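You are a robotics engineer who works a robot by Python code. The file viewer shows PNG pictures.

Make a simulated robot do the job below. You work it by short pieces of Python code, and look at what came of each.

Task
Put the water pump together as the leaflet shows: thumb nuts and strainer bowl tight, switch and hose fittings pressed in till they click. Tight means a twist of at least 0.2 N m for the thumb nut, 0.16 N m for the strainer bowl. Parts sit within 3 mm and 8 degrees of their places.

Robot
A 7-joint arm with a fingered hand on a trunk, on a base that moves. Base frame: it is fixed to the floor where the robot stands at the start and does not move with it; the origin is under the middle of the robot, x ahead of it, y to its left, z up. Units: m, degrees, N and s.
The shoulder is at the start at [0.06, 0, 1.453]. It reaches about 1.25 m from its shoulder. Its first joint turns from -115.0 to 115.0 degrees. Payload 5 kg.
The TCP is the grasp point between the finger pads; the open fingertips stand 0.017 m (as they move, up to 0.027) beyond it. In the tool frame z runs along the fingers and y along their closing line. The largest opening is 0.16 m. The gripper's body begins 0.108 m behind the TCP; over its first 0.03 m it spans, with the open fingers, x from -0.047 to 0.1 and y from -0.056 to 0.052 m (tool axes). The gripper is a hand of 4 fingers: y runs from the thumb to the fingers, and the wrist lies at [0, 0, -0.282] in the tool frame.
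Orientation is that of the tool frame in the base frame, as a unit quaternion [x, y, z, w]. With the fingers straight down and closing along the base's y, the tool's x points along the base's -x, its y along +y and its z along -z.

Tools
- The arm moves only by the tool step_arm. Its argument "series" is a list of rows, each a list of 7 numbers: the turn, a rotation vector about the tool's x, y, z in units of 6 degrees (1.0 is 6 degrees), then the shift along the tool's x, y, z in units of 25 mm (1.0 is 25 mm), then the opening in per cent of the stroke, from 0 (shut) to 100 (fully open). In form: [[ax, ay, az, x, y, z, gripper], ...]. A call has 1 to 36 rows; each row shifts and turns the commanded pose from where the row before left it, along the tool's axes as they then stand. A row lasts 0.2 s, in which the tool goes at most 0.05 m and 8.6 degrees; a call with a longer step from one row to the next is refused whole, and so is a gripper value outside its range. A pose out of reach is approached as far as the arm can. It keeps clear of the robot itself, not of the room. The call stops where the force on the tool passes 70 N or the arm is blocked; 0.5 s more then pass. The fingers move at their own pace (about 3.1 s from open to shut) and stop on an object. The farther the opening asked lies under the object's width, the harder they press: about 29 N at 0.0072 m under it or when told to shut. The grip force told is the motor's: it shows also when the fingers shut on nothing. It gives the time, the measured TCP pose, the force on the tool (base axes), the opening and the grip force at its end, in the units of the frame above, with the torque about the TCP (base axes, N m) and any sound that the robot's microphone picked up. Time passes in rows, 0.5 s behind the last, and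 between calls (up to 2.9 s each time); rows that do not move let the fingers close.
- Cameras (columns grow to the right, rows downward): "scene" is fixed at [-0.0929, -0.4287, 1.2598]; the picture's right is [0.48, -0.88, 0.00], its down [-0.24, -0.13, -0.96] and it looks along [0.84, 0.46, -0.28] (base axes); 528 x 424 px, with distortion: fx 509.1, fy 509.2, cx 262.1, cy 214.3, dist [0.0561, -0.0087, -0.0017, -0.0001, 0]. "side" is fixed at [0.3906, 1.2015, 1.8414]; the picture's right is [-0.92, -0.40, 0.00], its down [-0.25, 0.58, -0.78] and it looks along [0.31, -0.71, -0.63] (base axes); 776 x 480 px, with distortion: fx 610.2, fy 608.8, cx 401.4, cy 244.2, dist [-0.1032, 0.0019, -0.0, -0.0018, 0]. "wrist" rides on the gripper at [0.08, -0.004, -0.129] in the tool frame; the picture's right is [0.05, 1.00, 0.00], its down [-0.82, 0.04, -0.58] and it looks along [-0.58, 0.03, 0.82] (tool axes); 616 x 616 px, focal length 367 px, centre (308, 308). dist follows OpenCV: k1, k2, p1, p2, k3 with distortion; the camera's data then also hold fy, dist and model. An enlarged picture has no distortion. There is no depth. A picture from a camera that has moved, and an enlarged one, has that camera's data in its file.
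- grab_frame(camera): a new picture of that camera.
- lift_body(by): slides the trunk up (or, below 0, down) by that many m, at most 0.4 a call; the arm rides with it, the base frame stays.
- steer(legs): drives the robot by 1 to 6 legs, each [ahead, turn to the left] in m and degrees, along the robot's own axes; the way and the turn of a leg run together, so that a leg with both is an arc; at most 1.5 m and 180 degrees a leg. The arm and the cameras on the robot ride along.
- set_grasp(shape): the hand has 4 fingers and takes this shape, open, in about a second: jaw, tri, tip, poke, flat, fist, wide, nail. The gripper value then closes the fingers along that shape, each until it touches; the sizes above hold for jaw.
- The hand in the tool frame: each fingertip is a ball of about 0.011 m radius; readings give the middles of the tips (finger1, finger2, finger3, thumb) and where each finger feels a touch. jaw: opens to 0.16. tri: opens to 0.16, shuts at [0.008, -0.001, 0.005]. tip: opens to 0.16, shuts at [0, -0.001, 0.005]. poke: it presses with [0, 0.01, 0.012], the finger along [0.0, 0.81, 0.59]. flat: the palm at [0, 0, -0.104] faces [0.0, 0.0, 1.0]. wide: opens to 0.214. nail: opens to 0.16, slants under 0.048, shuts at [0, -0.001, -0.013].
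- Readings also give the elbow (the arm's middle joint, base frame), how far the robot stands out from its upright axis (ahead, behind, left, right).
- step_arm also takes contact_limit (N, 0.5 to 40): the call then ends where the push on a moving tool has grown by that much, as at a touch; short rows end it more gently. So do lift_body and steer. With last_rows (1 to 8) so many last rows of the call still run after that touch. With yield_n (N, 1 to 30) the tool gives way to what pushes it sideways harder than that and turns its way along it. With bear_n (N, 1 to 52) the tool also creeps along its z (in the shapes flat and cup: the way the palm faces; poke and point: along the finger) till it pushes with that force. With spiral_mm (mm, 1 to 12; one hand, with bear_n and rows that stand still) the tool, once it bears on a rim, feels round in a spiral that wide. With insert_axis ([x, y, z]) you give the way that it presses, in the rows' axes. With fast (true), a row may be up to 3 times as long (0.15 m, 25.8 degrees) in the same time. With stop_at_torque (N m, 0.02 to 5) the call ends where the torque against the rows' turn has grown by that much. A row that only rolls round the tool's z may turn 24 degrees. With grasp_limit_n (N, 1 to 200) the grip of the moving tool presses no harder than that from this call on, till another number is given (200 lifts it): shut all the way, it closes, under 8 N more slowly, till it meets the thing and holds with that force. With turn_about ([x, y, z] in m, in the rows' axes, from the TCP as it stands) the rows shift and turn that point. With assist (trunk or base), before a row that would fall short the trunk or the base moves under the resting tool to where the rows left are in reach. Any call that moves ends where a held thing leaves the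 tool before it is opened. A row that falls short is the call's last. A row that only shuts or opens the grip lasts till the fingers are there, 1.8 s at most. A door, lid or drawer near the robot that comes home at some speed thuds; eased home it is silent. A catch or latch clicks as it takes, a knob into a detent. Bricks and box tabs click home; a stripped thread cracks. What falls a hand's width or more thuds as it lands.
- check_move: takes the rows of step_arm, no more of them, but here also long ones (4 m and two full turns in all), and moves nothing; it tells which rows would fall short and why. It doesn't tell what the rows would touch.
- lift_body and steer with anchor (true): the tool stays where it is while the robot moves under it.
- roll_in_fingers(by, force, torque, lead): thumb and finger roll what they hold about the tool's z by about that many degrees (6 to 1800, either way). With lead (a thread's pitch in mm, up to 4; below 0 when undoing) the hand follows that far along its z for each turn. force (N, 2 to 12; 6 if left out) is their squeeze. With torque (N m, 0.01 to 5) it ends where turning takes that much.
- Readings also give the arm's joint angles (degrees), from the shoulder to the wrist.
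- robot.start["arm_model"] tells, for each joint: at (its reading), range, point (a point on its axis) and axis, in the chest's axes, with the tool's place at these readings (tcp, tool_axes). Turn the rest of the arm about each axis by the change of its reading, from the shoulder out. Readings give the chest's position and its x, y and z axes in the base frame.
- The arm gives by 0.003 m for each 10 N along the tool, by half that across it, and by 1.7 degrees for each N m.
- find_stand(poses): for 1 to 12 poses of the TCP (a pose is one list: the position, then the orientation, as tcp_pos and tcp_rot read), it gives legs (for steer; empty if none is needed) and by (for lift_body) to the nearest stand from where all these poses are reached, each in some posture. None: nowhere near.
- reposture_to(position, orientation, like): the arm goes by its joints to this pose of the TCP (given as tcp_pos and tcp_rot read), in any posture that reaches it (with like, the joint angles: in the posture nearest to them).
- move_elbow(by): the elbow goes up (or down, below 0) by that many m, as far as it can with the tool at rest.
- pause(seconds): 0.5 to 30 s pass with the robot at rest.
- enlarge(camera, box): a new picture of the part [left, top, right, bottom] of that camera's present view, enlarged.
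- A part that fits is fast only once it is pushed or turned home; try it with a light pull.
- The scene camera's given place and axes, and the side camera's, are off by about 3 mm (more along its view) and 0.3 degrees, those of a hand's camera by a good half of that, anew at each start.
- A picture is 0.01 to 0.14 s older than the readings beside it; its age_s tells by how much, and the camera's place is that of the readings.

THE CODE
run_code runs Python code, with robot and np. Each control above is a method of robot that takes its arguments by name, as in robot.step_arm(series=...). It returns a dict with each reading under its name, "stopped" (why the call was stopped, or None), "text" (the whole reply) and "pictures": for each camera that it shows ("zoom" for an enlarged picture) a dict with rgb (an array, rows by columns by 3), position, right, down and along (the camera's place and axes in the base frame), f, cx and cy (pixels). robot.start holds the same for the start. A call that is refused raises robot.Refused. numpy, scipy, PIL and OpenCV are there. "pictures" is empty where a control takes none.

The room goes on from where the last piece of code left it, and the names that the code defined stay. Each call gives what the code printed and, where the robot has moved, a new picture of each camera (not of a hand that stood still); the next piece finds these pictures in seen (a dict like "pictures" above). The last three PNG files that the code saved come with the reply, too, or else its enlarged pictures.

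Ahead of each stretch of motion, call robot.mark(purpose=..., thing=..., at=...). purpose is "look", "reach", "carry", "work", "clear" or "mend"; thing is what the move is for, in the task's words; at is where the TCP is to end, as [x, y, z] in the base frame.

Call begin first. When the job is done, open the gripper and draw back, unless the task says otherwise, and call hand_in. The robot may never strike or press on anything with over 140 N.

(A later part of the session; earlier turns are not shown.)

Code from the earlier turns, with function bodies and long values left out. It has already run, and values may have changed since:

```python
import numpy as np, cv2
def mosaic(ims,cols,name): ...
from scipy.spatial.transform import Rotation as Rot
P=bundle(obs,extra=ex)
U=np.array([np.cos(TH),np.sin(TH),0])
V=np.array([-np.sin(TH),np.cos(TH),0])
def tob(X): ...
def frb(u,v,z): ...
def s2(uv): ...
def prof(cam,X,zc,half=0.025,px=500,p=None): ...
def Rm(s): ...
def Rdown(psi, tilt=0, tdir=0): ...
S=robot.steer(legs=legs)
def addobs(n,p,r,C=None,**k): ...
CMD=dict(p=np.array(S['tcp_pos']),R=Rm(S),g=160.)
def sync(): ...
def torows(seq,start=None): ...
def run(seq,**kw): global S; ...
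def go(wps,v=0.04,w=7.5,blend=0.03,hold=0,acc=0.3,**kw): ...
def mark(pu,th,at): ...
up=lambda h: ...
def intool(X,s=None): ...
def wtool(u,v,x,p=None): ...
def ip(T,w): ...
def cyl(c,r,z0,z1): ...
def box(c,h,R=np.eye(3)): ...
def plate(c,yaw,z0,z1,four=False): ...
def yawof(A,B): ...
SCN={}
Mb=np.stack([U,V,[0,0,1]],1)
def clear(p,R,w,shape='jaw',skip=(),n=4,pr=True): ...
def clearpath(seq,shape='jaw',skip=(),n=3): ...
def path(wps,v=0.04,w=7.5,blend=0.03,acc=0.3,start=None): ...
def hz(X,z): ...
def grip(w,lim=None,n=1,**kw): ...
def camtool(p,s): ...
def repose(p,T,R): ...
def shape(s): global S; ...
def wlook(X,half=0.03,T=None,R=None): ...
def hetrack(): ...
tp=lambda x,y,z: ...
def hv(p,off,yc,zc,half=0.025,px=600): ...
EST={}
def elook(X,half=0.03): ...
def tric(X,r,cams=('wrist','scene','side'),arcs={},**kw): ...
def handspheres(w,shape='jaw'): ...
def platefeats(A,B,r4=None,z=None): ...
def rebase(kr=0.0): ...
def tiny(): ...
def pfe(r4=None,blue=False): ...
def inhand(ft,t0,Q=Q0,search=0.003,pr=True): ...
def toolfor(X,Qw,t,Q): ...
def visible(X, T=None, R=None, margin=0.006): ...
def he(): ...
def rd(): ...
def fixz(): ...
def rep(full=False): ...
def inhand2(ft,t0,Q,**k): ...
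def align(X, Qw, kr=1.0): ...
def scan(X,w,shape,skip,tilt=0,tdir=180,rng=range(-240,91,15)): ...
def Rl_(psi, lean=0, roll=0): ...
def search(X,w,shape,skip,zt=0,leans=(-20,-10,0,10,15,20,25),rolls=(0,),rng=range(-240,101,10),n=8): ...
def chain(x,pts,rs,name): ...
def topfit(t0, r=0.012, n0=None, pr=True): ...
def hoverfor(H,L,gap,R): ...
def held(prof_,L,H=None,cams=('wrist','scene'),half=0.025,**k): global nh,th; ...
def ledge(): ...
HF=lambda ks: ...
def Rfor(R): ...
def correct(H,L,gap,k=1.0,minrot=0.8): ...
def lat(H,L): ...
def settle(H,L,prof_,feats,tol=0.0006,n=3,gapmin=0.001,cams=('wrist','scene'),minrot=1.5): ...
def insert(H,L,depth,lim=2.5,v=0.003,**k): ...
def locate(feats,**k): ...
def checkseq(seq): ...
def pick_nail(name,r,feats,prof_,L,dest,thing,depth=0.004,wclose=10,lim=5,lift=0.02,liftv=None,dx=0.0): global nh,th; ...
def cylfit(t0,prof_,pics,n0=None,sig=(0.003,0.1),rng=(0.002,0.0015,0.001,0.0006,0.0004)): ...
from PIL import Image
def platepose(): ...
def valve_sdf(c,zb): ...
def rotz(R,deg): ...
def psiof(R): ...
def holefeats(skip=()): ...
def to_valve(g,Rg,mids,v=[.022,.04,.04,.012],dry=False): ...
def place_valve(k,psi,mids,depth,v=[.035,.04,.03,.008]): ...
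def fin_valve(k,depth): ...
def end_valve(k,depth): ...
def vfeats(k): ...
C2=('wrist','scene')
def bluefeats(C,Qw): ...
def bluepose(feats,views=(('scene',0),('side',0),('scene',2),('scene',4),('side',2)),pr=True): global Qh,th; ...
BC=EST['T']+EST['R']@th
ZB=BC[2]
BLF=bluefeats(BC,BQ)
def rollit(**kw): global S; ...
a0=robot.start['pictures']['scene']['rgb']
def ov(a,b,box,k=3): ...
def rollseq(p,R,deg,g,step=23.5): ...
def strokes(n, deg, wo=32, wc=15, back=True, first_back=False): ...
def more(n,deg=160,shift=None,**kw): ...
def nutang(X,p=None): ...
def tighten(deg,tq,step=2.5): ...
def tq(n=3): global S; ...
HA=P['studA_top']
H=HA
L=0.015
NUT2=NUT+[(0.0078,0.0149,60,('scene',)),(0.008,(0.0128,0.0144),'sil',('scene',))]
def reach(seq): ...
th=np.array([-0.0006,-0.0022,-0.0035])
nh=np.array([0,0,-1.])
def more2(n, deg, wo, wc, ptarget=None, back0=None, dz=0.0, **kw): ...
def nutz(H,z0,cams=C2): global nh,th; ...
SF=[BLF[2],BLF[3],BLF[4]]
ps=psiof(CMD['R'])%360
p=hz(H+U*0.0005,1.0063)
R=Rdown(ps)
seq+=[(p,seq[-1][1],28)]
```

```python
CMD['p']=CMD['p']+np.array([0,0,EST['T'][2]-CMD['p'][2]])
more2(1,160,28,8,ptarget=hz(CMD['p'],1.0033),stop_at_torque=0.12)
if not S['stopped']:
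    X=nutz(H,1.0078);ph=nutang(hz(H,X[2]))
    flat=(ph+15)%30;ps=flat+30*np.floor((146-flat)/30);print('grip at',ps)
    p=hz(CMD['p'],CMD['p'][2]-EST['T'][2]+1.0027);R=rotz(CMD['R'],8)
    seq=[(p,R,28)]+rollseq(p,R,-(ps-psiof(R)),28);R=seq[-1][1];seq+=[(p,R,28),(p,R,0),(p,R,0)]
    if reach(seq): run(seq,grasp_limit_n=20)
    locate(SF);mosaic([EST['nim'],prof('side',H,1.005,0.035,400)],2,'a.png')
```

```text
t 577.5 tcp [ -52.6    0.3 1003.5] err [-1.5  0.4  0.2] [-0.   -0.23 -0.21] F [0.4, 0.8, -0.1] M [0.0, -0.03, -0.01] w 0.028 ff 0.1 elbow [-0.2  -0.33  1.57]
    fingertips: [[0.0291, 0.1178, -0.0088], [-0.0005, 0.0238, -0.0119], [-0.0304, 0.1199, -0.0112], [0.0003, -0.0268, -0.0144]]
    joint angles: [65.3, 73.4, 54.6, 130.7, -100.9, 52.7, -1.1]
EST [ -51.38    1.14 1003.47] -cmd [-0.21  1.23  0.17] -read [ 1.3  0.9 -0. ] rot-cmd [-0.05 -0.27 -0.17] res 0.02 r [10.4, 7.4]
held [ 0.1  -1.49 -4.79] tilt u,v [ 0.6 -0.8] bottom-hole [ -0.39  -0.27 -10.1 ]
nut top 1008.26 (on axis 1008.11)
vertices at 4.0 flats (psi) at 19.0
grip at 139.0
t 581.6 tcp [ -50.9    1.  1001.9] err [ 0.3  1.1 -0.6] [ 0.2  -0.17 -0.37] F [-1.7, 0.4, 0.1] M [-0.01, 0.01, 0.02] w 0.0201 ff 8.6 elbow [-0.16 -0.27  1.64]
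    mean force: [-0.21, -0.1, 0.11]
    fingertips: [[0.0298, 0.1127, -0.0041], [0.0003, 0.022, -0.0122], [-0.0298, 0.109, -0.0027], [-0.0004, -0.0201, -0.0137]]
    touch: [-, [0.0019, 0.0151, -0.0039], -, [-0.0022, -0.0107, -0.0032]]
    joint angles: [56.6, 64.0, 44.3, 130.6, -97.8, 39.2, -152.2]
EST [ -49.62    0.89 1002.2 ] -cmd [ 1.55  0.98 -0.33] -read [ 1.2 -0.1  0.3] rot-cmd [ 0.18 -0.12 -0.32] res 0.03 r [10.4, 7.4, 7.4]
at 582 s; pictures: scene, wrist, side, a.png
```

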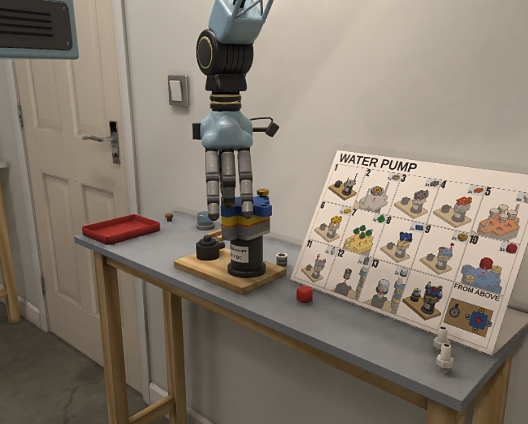

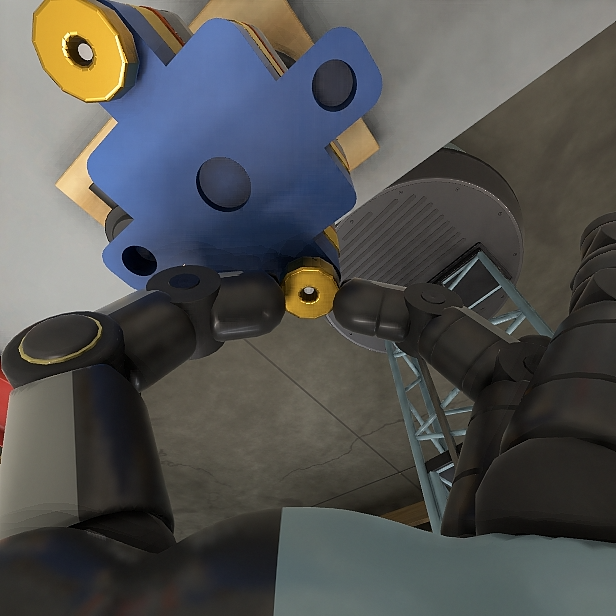

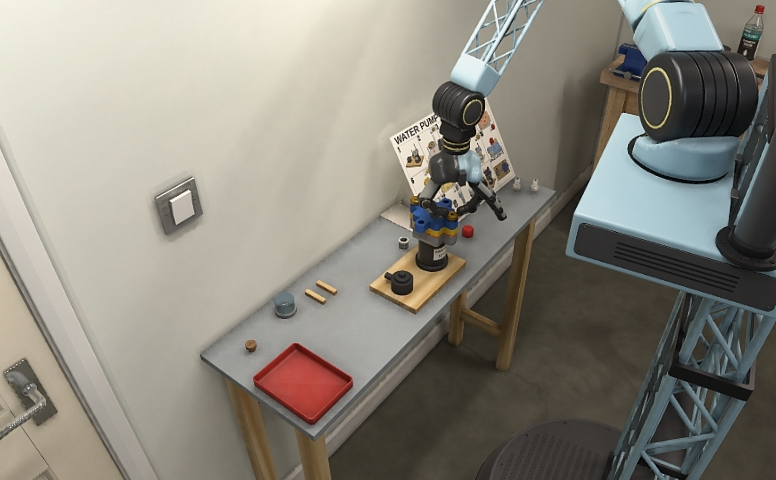

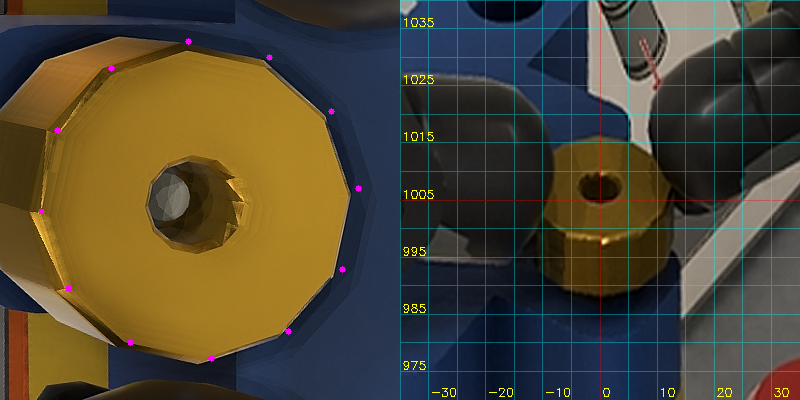

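```python
rebase();CMD['p']=CMD['p']
p=hz(H+U*0.0006+V*0.0002,CMD['p'][2]);R0=CMD['R'];r0=psiof(Rm(S))
seq=rollseq(p,R0,75,0,7.5)
run(seq,stop_at_torque=0.25,grasp_limit_n=26)
if S['stopped']: CMD['R']=Rm(S);CMD['p']=rd()
print('psi',r0%360,psiof(Rm(S))%360)
X=nutz(H,1.0078,cams=('wrist',));ph=nutang(hz(H,1.0078));mosaic([EST['nim'],prof('scene',H,1.002,0.025,400),prof('side',H,1.005,0.035,400)],3,'a.png')
```

```text
t 584.1 tcp [ -52.    -1.6 1003.2] err [-0.9 -2.   1. ] [ 0.05 -0.25 -0.45] F [2.1, -4.8, 1.2] M [-0.04, -0.06, 0.03] w 0.017 ff 26.2 elbow [-0.18 -0.3   1.61]
    fingertips: [[0.0302, 0.0947, 0.0039], [0.0001, 0.0211, -0.0121], [-0.0297, 0.0951, 0.0042], [0.0007, -0.0198, -0.013]]
    touch: [-, [0.0015, 0.0137, -0.0021], -, [-0.0019, -0.0121, -0.0014]]
    joint angles: [61.3, 68.2, 49.5, 130.7, -99.4, 45.5, -78.4]
psi 138.62835428705333 63.55427859156413
EST [ -52.29   -1.53 1002.91] -cmd [-1.22 -1.94  0.71] -read [-0.3  0.1 -0.3] rot-cmd [ 0.07 -0.25 -0.51] res 0.01 r [7.3, 7.4]
held [-0.29  1.17 -5.61] tilt u,v [ 1.7 -0.6] bottom-hole [-2.01 -0.8  -9.84]
nut top 1008.52 (on axis 1006.21)
vertices at 18.5 flats (psi) at 3.5
at 584 s; pictures: scene, wrist, side, a.png
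```

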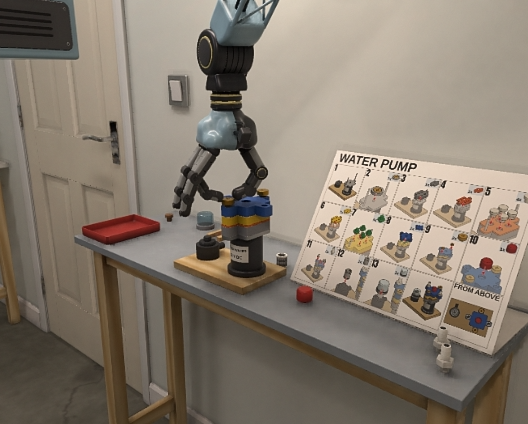

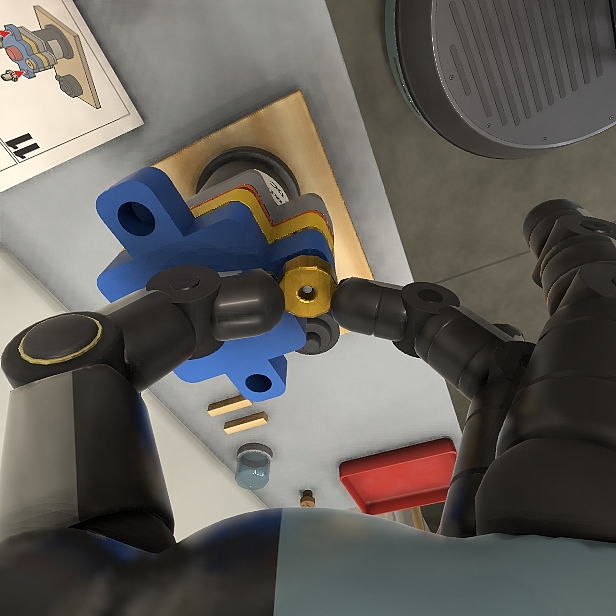

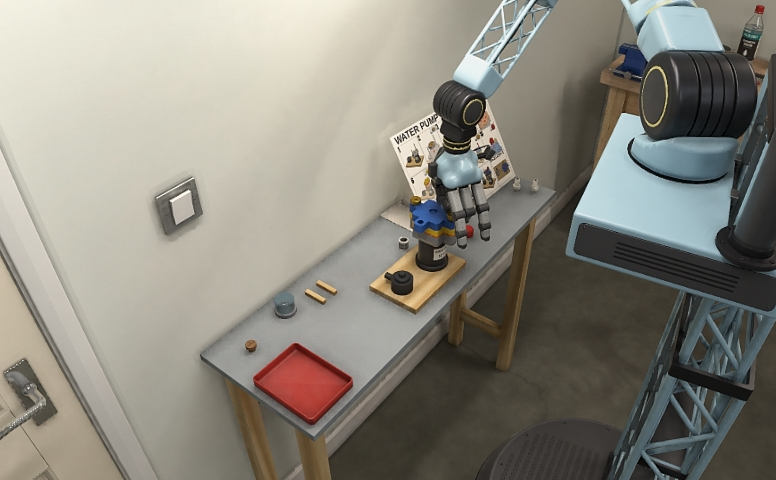

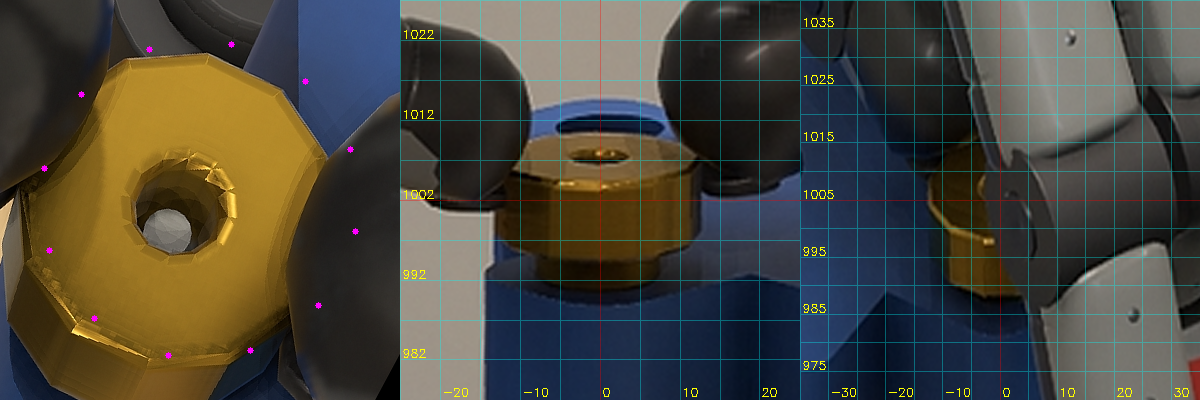

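```python
p=CMD['p']+U*0.0007-V*0.001;R0=CMD['R'];r0=psiof(Rm(S))
seq=rollseq(p,R0,80,0,6.7)
run(seq,stop_at_torque=0.25)
if S['stopped']: CMD['R']=Rm(S);CMD['p']=rd()
print('psi',r0%360,psiof(Rm(S))%360)
X=nutz(H,1.0076);ph=nutang(hz(H,1.0076));mosaic([EST['nim'],prof('scene',H,1.002,0.025,400),prof('side',H,1.005,0.035,400)],3,'a.png')
a1=robot.grab_frame(camera='scene')['pictures']['scene']['rgb']
Image.fromarray(ov(a0,a1,(165,180,305,300),5)).save('b.png')
```

```text
t 587.0 tcp [ -52.9   -1.7 1001.7] err [-2.5 -1.2 -0.5] [ 0.11 -0.23 -0.41] F [-1.0, -1.4, 1.6] M [0.04, 0.01, 0.04] w 0.0167 ff 26.1 elbow [-0.2  -0.33  1.57]
    fingertips: [[0.0302, 0.0947, 0.0039], [0.0001, 0.0211, -0.0121], [-0.0297, 0.0951, 0.0042], [0.0007, -0.0198, -0.013]]
    touch: [-, [0.0022, 0.0142, -0.0018], -, [-0.0021, -0.0115, -0.0026]]
    joint angles: [65.8, 73.7, 54.5, 130.8, -101.2, 52.7, -0.1]
psi 63.55427859156413 343.59315493924777
EST [ -54.2    -1.64 1002.46] -cmd [-3.83 -1.05  0.26] -read [-1.3  0.1  0.8] rot-cmd [ 0.03 -0.25 -0.42] res 0.04 r [10.3, 7.3]
held [-0.83  1.47 -5.12] tilt u,v [1.3 1.2] bottom-hole [ -1.69  -1.   -10.77]
nut top 1007.59 (on axis 1005.84)
vertices at 0.0 flats (psi) at 15.0
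at 587 s; pictures: scene, wrist, side, a.png, b.png
```

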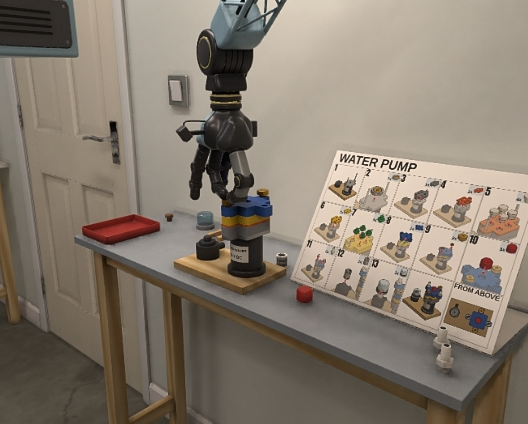

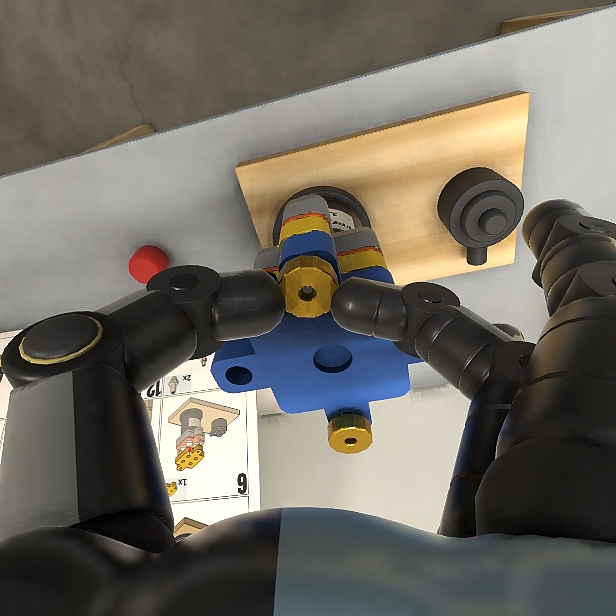

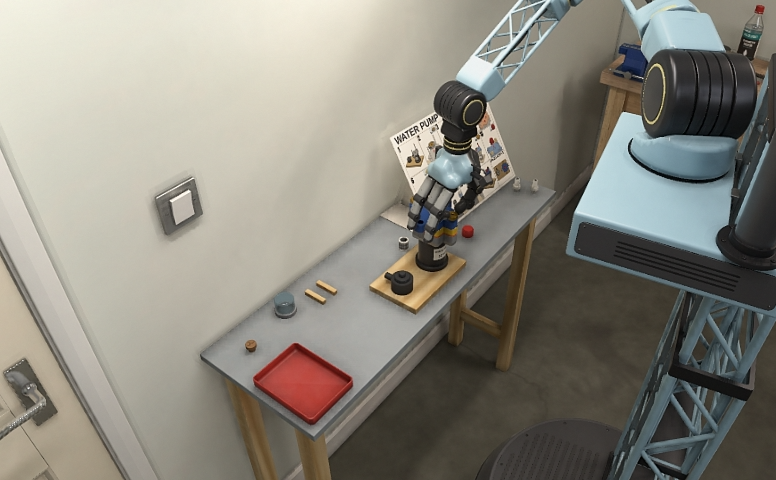

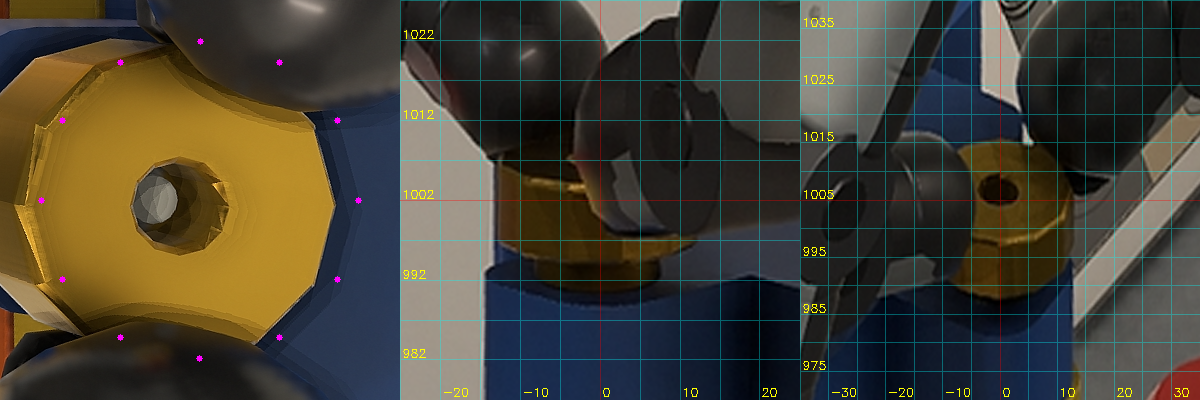

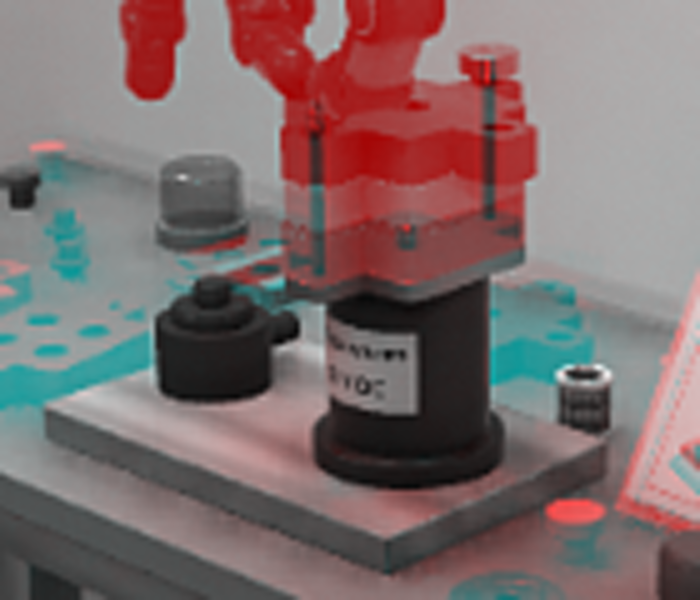

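```python
p=CMD['p'];R=rotz(CMD['R'],0)
ps=135.0;cur=psiof(R)
cur=(cur+180)%360-180;print(cur)
pz=p-up(0.0002)
seq=[(p,R,28),(pz,rotz(R,8),28)]+rollseq(pz,rotz(R,8),-(ps-cur-8),28);R=seq[-1][1];seq+=[(pz,R,28),(pz,R,0),(pz,R,0),(pz,R,0)]
if reach(seq): run(seq,grasp_limit_n=26)
r0=psiof(Rm(S));ft=S['fingertips']
if S['finger_force']>7 and not S['stopped'] and ft[1][1]-ft[3][1]>0.038:
    run(rollseq(CMD['p'],CMD['R'],148,0,6),stop_at_torque=0.25)
    if S['stopped']: CMD['R']=Rm(S);CMD['p']=rd()
    print('psi',r0%360,psiof(Rm(S))%360)
    X=nutz(H,1.0075);ph=nutang(hz(H,1.0075));mosaic([EST['nim'],prof('scene',H,1.002,0.025,400),prof('side',H,1.005,0.035,400)],3,'a.png')
```

```text
-16.0
t 592.3 tcp [ -51.8   -0.4 1002.5] err [-1.4  0.2  0.5] [ 0.11 -0.03 -0.32] F [-1.9, -1.3, 0.0] M [-0.02, 0.0, 0.01] w 0.0182 ff 10.1 elbow [-0.16 -0.27  1.64]
    mean force: [-0.58, -0.48, 0.36]
    fingertips: [[0.0299, 0.1164, -0.0068], [0.0002, 0.0202, -0.0122], [-0.0301, 0.1144, -0.007], [0.0005, -0.0205, -0.0145]]
    touch: [-, [0.0, 0.0125, -0.0049], -, [-0.0022, -0.013, -0.002]]
    joint angles: [57.0, 64.0, 44.6, 130.6, -97.6, 39.4, -148.8]
t 597.7 tcp [ -52.4   -0.8 1001.7] err [-2.  -0.2 -0.3] [ 0.   -0.24 50.74] F [0.4, 0.7, 0.5] M [-0.03, -0.03, -0.03] w 0.015 ff 25.9 elbow [-0.18 -0.31  1.61]
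    fingertips: [[0.0301, 0.0956, 0.0042], [-0.0002, 0.0192, -0.0117], [-0.0299, 0.0955, 0.0043], [0.0, -0.0203, -0.0126]]
    touch: [-, [0.001, 0.0127, -0.0018], -, [-0.0001, -0.0117, -0.0004]]
    joint angles: [62.3, 69.4, 50.7, 130.7, -99.6, 47.1, -53.1]
    stopped in row 17: the torque grew by the amount asked; the commanded pose is now the measured one
psi 134.6783117126406 37.73742664039399
EST [ -53.23   -1.05 1002.81] -cmd [-0.85 -0.24  1.11] -read [-0.9 -0.2  1.1] rot-cmd [0.01 0.03 0.  ] res 0.02 r [10.3, 7.3]
held [-0.43  0.25 -4.91] tilt u,v [-0.   0.4] bottom-hole [ -1.37  -0.91 -10.64]
nut top 1007.72 (on axis 1005.31)
vertices at 7.5 flats (psi) at 22.5
at 598 s; pictures: scene, wrist, side, a.png
```

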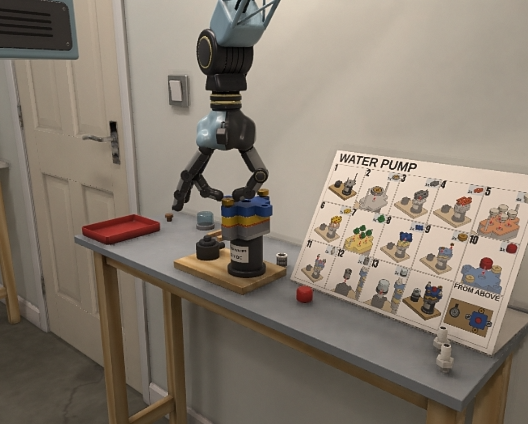

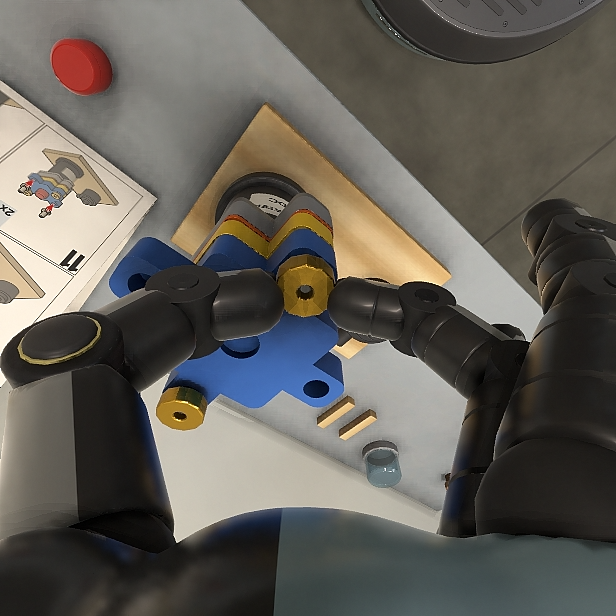

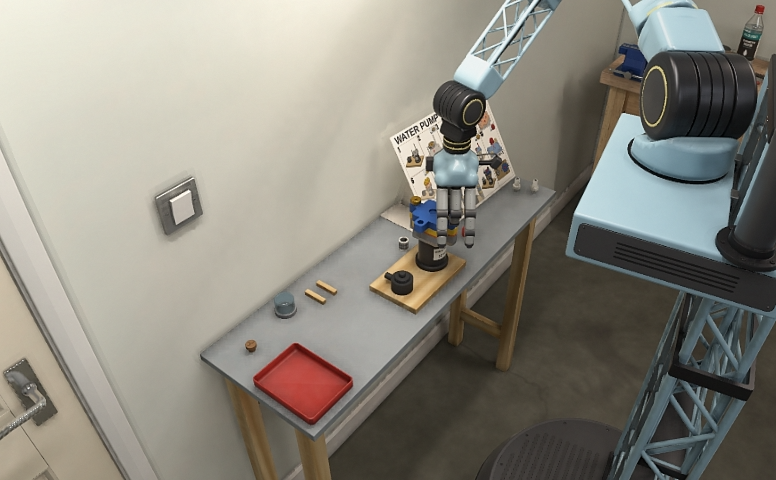

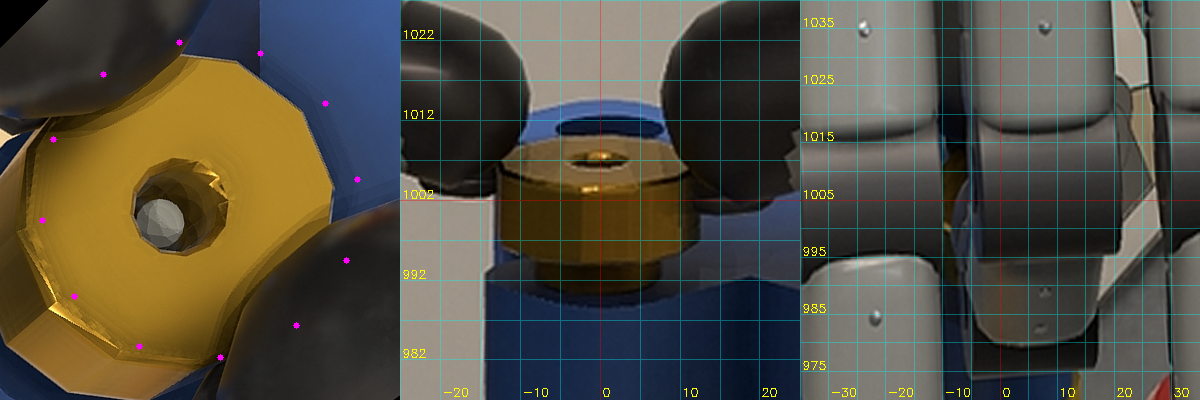

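```python
m=tq(1);r0=psiof(Rm(S))
run(rollseq(CMD['p'],CMD['R'],42,0,3.5),stop_at_torque=0.27,grasp_limit_n=200)
if S['stopped']: CMD['R']=Rm(S);CMD['p']=rd()
print('psi',r0%360,psiof(Rm(S))%360)
X=nutz(H,1.0075);ph=nutang(hz(X,1.0075));mosaic([EST['nim'],prof('scene',H,1.002,0.025,400)],2,'a.png')
```

```text
Mz [-0.04] tips [-0.0002, 0.0192, -0.0117] [0.0, -0.0203, -0.0126] w 0.015
t 599.3 tcp [ -52.4   -0.9 1001.7] err [ 0.  -0.1  0. ] [-0.26 -0.07 35.95] F [-0.1, 1.2, 0.9] M [0.0, 0.0, 0.05] w 0.0149 ff 29.3 elbow [-0.19 -0.31  1.6 ]
    fingertips: [[0.0298, 0.0946, 0.004], [-0.0003, 0.0194, -0.0121], [-0.0296, 0.0949, 0.0052], [0.0, -0.0203, -0.0126]]
    touch: [-, [-0.0004, 0.0126, -0.002], -, [0.0014, -0.0127, -0.0016]]
    joint angles: [62.6, 69.6, 51.1, 130.8, -99.6, 47.7, -47.1]
    stopped in row 3: the torque grew by the amount asked; the commanded pose is now the measured one
psi 37.737497162122025 31.68933833484624
EST [ -53.28   -1.1  1002.77] -cmd [-0.92 -0.19  1.07] -read [-0.9 -0.2  1.1] rot-cmd [0.04 0.05 0.01] res 0.02 r [10.3, 7.3]
held [-0.43  0.29 -4.9 ] tilt u,v [0.1 0.5] bottom-hole [ -1.43  -0.96 -10.7 ]
nut top 1007.67 (on axis 1005.17)
vertices at 2.0 flats (psi) at 17.0
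at 599 s; pictures: scene, wrist, side, a.png
```

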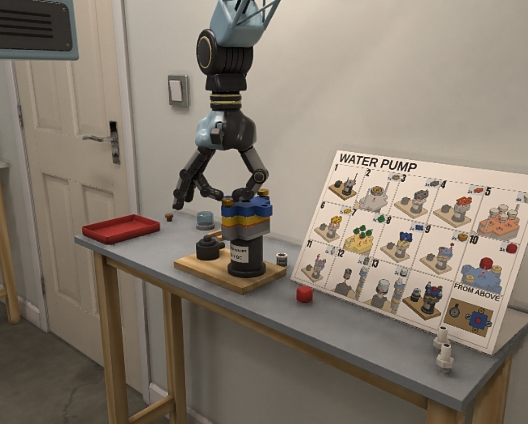

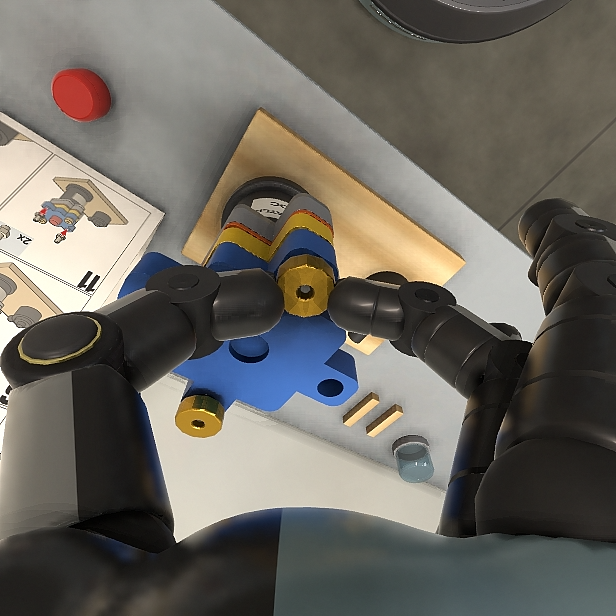

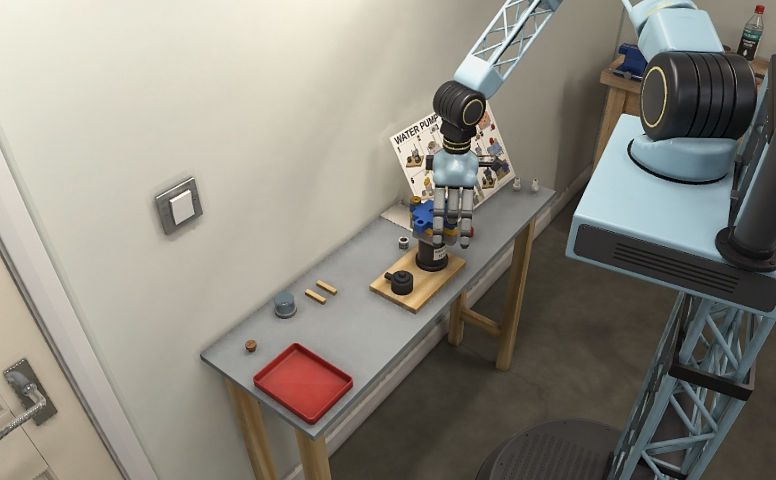

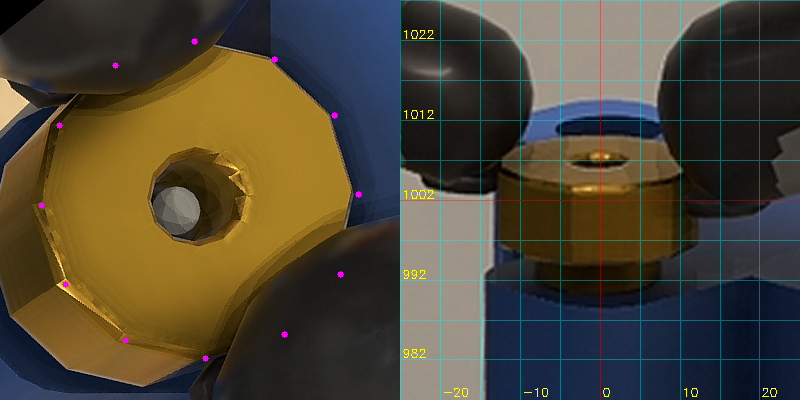

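```python
CMD['p']=rd()
mark('clear','thumb nut',hz(H,1.04))
grip(36,200,n=1)
SCN['nutA']=cyl(tob(HA),.0127,ZB,1.0075)
SCN['leafbase']
for shp,z,w in (('nail',0.8463-0.0065,42),('tip',0.8405,42)):
    print(shp);search(hz(P['red'],z),w,shp,skip=('red','table'),leans=(0,),rolls=(0,),rng=range(-240,111,10),n=7)
for psi in (-180,0,20,40,60,90):
    print(psi,clear(hz(BC,1.007),Rdown(psi),26,'nail',n=2),clear(hz(BC,1.0078),Rdown(psi),32,'tip',n=2))
tiny()
```

```text
t 601.1 tcp [ -52.3   -1.  1001.5] err [ 0.  -0.1 -0.2] [ 0.06  0.15 -0.13] F [-0.5, -0.7, -0.1] M [0.0, -0.04, -0.01] w 0.0355 ff 0.0 elbow [-0.19 -0.31  1.6 ]
    mean force: [-0.11, 0.01, 0.27]
    fingertips: [[0.03, 0.1233, -0.0152], [0.0007, 0.0293, -0.0119], [-0.0304, 0.1238, -0.0154], [-0.0002, -0.0313, -0.0139]]
    joint angles: [62.7, 69.7, 51.1, 130.7, -99.6, 47.6, -47.0]
nail
   (-200, 0, 0, [(29.2, 'leafbase', 'th_1'), (31.1, 'bluep', 'palm')])
   (-210, 0, 0, [(24.9, 'leaflet', 'th_1'), (25.4, 'leafbase', 'th_2')])
   (-190, 0, 0, [(23.0, 'leafbase', 'sq2'), (27.2, 'leaflet', 'sq2')])
   (-220, 0, 0, [(17.5, 'leaflet', 'th_1'), (23.0, 'leafbase', 'th_2')])
   (-230, 0, 0, [(11.1, 'leaflet', 'th_1'), (21.4, 'leafbase', 'th_2')])
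   (-180, 0, 0, [(9.1, 'leafbase', 'sq2'), (11.3, 'leaflet', 'sq2')])
   (50, 0, 0, [(7.8, 'board', 'sq2'), (8.5, 'leaflet', 'th_1')])
tip
   (-190, 0, 0, [(25.8, 'leafbase', 'th_2'), (30.3, 'leaflet', 'cam')])
   (-200, 0, 0, [(20.6, 'leafbase', 'th_2'), (30.3, 'leaflet', 'th_2')])
   (-180, 0, 0, [(18.4, 'leaflet', 'f1_2'), (23.1, 'leafbase', 'f1_2')])
   (-210, 0, 0, [(15.8, 'leafbase', 'th_2'), (25.1, 'leaflet', 'th_2')])
   (-220, 0, 0, [(11.7, 'leafbase', 'th_2'), (20.5, 'leaflet', 'th_2')])
   (40, 0, 0, [(8.3, 'board', 'f3_2'), (11.7, 'leafbase', 'th_2')])
   (-230, 0, 0, [(7.9, 'leafbase', 'nail'), (16.5, 'leaflet', 'th_2')])
-180 [(16.3, 'bluep', 'th_2'), (34.3, 'nutA', 'th_2')] [(-3.6, 'bluep', 'nail'), (17.0, 'stack', 'nail')]
0 [(16.3, 'bluep', 'th_2'), (33.9, 'nutA', 'th_2')] [(-3.6, 'bluep', 'nail'), (17.0, 'stack', 'nail')]
20 [(16.3, 'bluep', 'th_2'), (27.2, 'nutB', 'th_2')] [(-3.6, 'bluep', 'nail'), (17.0, 'stack', 'nail')]
40 [(16.3, 'bluep', 'th_2'), (18.7, 'nutB', 'th_2')] [(-3.6, 'bluep', 'nail'), (15.0, 'nutB', 'th_2')]
60 [(9.1, 'nutB', 'th_2'), (10.4, 'nutA', 'f2_2')] [(-3.6, 'bluep', 'nail'), (3.9, 'nutA', 'f2_2')]
90 [(3.7, 'nutB', 'th_2'), (4.9, 'nutA', 'f2_2')] [(-6.6, 'nutA', 'f2_2'), (-3.6, 'bluep', 'nail')]
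at 601 s; pictures: scene, wrist, side, z.png
```

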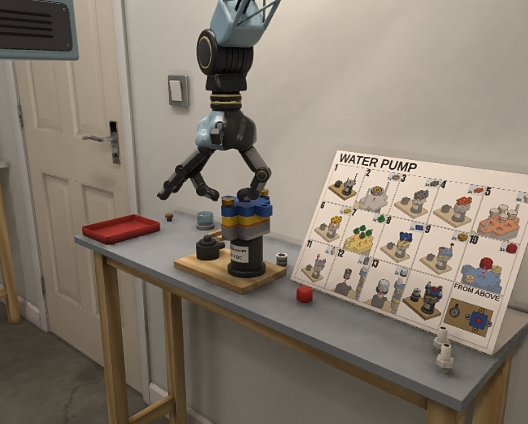

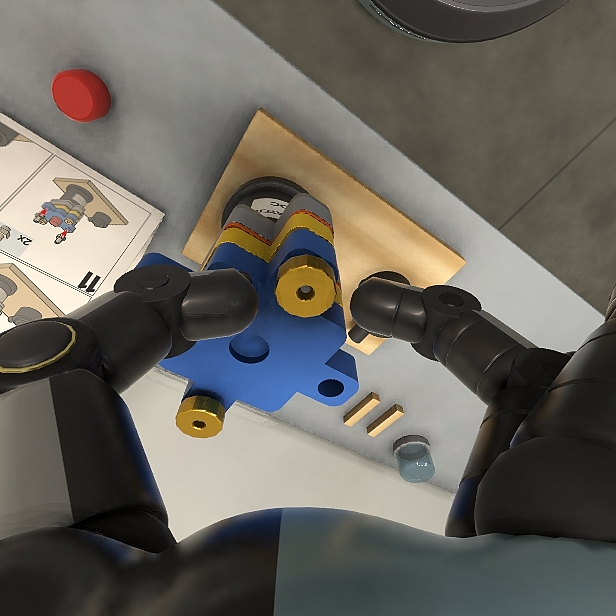

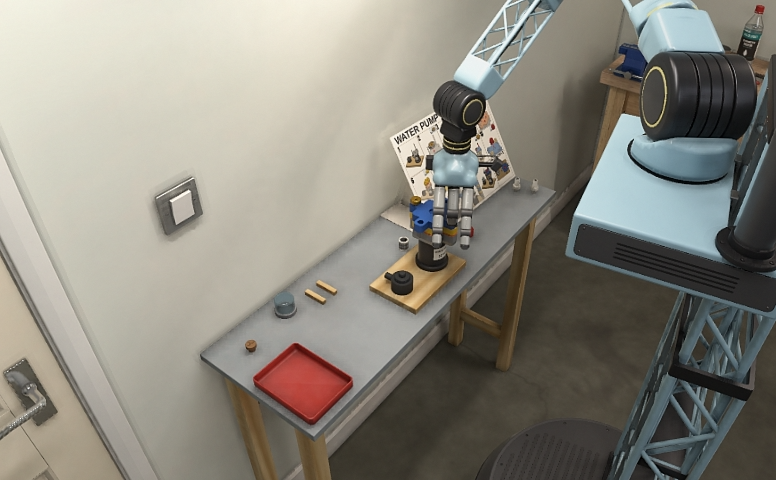

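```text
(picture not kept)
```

```python
CMD['R']=Rot.from_matrix([Rm(S),Rdown(psiof(Rm(S)))]).mean().as_matrix()
Rr=Rdown(50);Gr=P['red']-up(0.0068)+Rr[:,1]*0.001
wps=[(hz(CMD['p'],1.035),None,38),(frb(-0.04,-0.15,1.03),Rr),(Gr+up(0.06)-U*0.008,Rr),(Gr+up(0.02),Rr)]
seq=path(wps,v=[.02,.035,.035,.012],blend=0.02);c=clearpath(seq[2:],'nail',skip=('red',),n=4);print(len(seq),c,clear(Gr,Rr,38,'nail',skip=('red',)))
assert c[0][0]>8 and reach(seq)
mark('reach','switch',Gr);run(seq)
RF=[(P['red'],.0127)]
T,R=locate(RF);mosaic(EST['ims']+[prof('scene',P['red'],0.85,0.04,260)],2,'a.png')
```

```text
15 [(13.0, 'nutA', 'f2_2', 0), (18.2, 'board', 'sq2', 12), (20.3, 'leaflet', 'th_1', 12), (20.7, 'studA', 'f2_2', 0)] [(7.2, 'board', 'sq2'), (8.0, 'table', 'sq2'), (10.4, 'leaflet', 'th_1'), (21.7, 'leafbase', 'th_2')]
t 604.5 tcp [  -5.9 -161.   859.3] err [ 0.4 -0.1 -0.2] [-0.26 -0.02 -0.14] F [-0.2, -0.2, -0.3] M [0.02, 0.0, 0.01] w 0.0368 ff 0.1 elbow [-0.22 -0.37  1.5 ]
    fingertips: [[0.03, 0.1233, -0.0152], [-0.0001, 0.0305, -0.0111], [-0.0304, 0.1238, -0.0154], [-0.0001, -0.0321, -0.0142]]
    joint angles: [69.3, 81.4, 40.7, 110.5, -101.0, 41.2, -87.5]
EST [  -5.36 -161.1   859.57] -cmd [ 0.98 -0.26  0.09] -read [ 0.5 -0.1  0.3] rot-cmd [-0.21 -0.04 -0.16] res 0.0 r [13.0]
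at 605 s; pictures: scene, wrist, side, a.png
```

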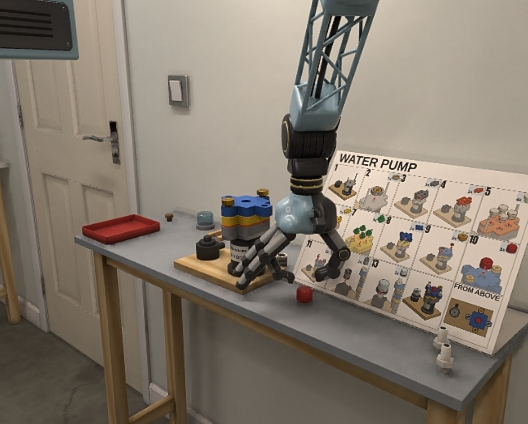

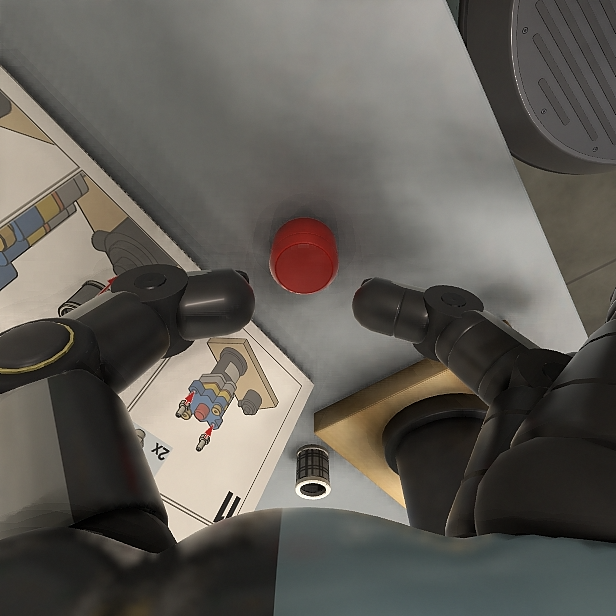

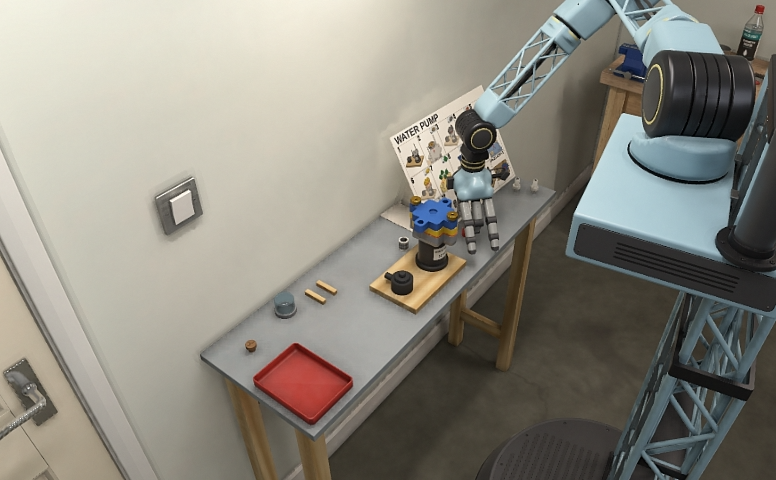

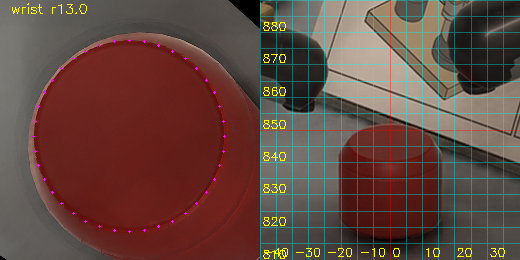

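```python
RED=[(0.0127,0.0002,'all'),(0.0159,0.0211,55),(0.016,(0.007,0.020),'sil',('scene','side'))]
ok=pick_nail('red',.0127,RF,RED,0.0263,hz(BC,1.007),'switch',depth=0.0075,wclose=14,lim=7,liftv=up(0.04)-U*0.006)
print(ok)
EST['T'],EST['R'],EST['t']=rd(),Rm(S),S['clock']
X,n=held(RED,0.0263,cams=C2)
mosaic(EST['cims']+[prof('scene',X,X[2]-0.014,0.022,400)],3,'a.png');print(X[2])
```

```text
t 605.8 tcp [  -6.3 -159.4  840.5] err [0.1 1.4 1.7] [-0.26 -0.02 -0.14] F [0.1, -0.4, -0.4] M [-0.02, 0.0, 0.0] w 0.0368 ff 0.0 elbow [-0.21 -0.36  1.48]
    fingertips: [[0.03, 0.1233, -0.0152], [-0.0001, 0.0305, -0.0111], [-0.0304, 0.1238, -0.0154], [-0.0001, -0.0321, -0.0142]]
    joint angles: [68.4, 83.0, 39.4, 109.1, -102.4, 40.4, -86.6]
EST [  -6.29 -159.49  839.96] -cmd [0.06 1.34 1.18] -read [-0.  -0.1 -0.5] rot-cmd [-0.2  -0.07 -0.23] res 0.0 r [13.1]
  off [-1.06  0.82 -1.19]
False
held [ 0.76 -2.04 -5.85] tilt u,v [0.3 0.4]
0.84635392366006
at 606 s; pictures: scene, wrist, side, a.png
```

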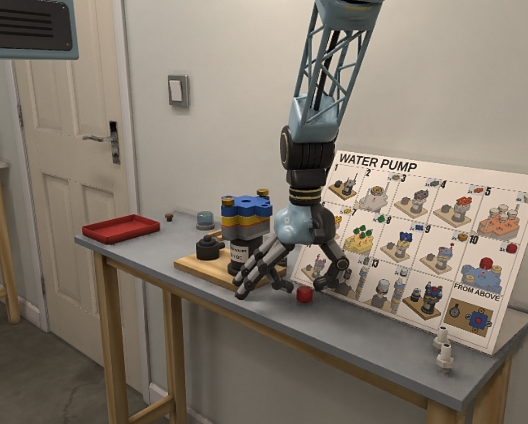

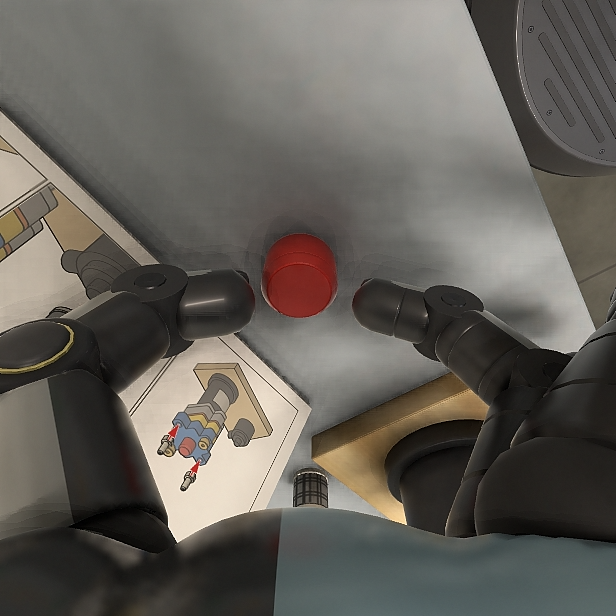

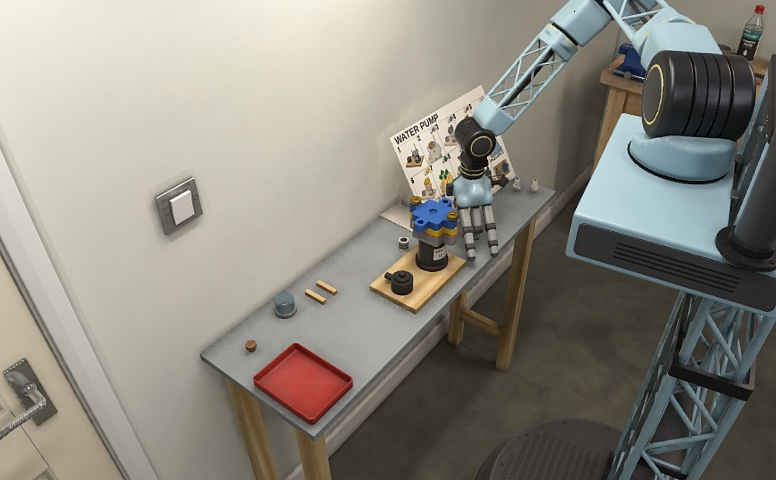

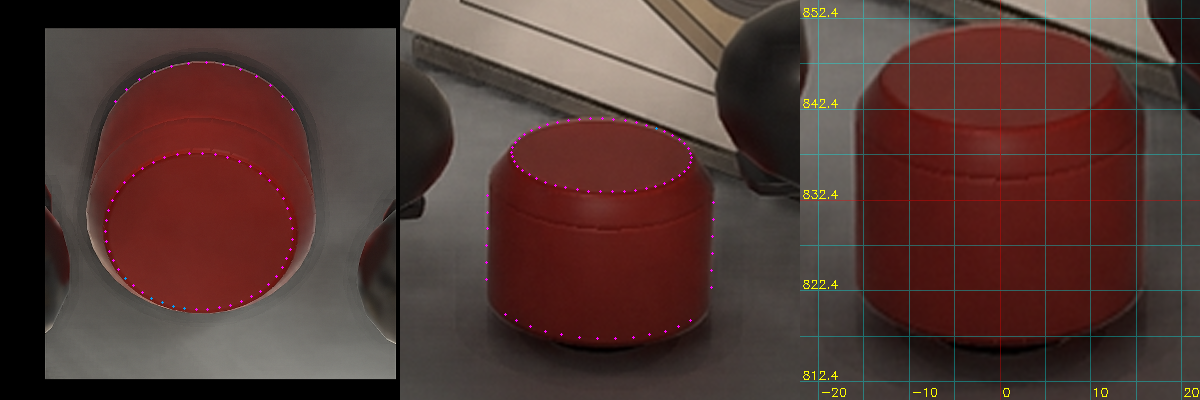

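```python
R=CMD['R'];rebase()
d=R@(th-np.array([0,-0.0015,-0.0076]));print(np.round(Mb.T@d*1000,2))
p=CMD['p']+d
run([(p,R,38),(p,R,38),(p,R,14),(p,R,14)],grasp_limit_n=7)
mark('carry','switch',hz(BC,1.007))
go([(CMD['p']+up(0.04)-U*0.006,)],v=0.01)
th=np.array([0,-0.0018,-0.007])
EST['T'],EST['R'],EST['t']=rd(),Rm(S),S['clock']
X,n=held(RED,0.0263,cams=C2,half=0.03)
mosaic(EST['cims']+[prof('scene',X,X[2]-0.014,0.022,400)],3,'a.png');print(X[2])
```

```text
[-0.08 -0.93 -1.75]
t 607.6 tcp [  -6.8 -160.9  837.9] err [-0.5 -0.5 -0.8] [-0.26 -0.02 -0.14] F [0.5, 0.6, 0.5] M [-0.03, -0.01, 0.01] w 0.0241 ff 7.1 elbow [-0.21 -0.36  1.48]
    mean force: [0.01, 0.07, 0.27]
    fingertips: [[0.0302, 0.1093, -0.0024], [-0.0003, 0.0216, -0.0132], [-0.0305, 0.1075, -0.0029], [-0.0004, -0.0252, -0.0144]]
    touch: [-, [0.0038, 0.0151, -0.0034], -, [-0.0031, -0.0171, -0.0027]]
    joint angles: [68.4, 83.1, 39.3, 108.9, -102.5, 40.2, -86.7]
t 609.1 tcp [ -12.5 -160.1  878.4] err [-0.1  0.3 -0.3] [-0.26 -0.02 -0.14] F [0.3, -0.5, -0.8] M [-0.01, -0.02, -0.02] w 0.0236 ff 7.3 elbow [-0.23 -0.37  1.51]
    fingertips: [[0.0297, 0.0949, 0.0043], [-0.0008, 0.0213, -0.012], [-0.0297, 0.0952, 0.0051], [-0.0004, -0.0252, -0.0144]]
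    touch: [-, [0.0037, 0.0151, -0.0026], -, [-0.0031, -0.0162, -0.0016]]
    joint angles: [70.2, 79.8, 41.3, 112.6, -100.8, 41.5, -87.1]
held [-0.79 -0.95 -6.84] tilt u,v [1.6 0. ]
0.8852357605786546
at 609 s; pictures: scene, wrist, side, a.png
```

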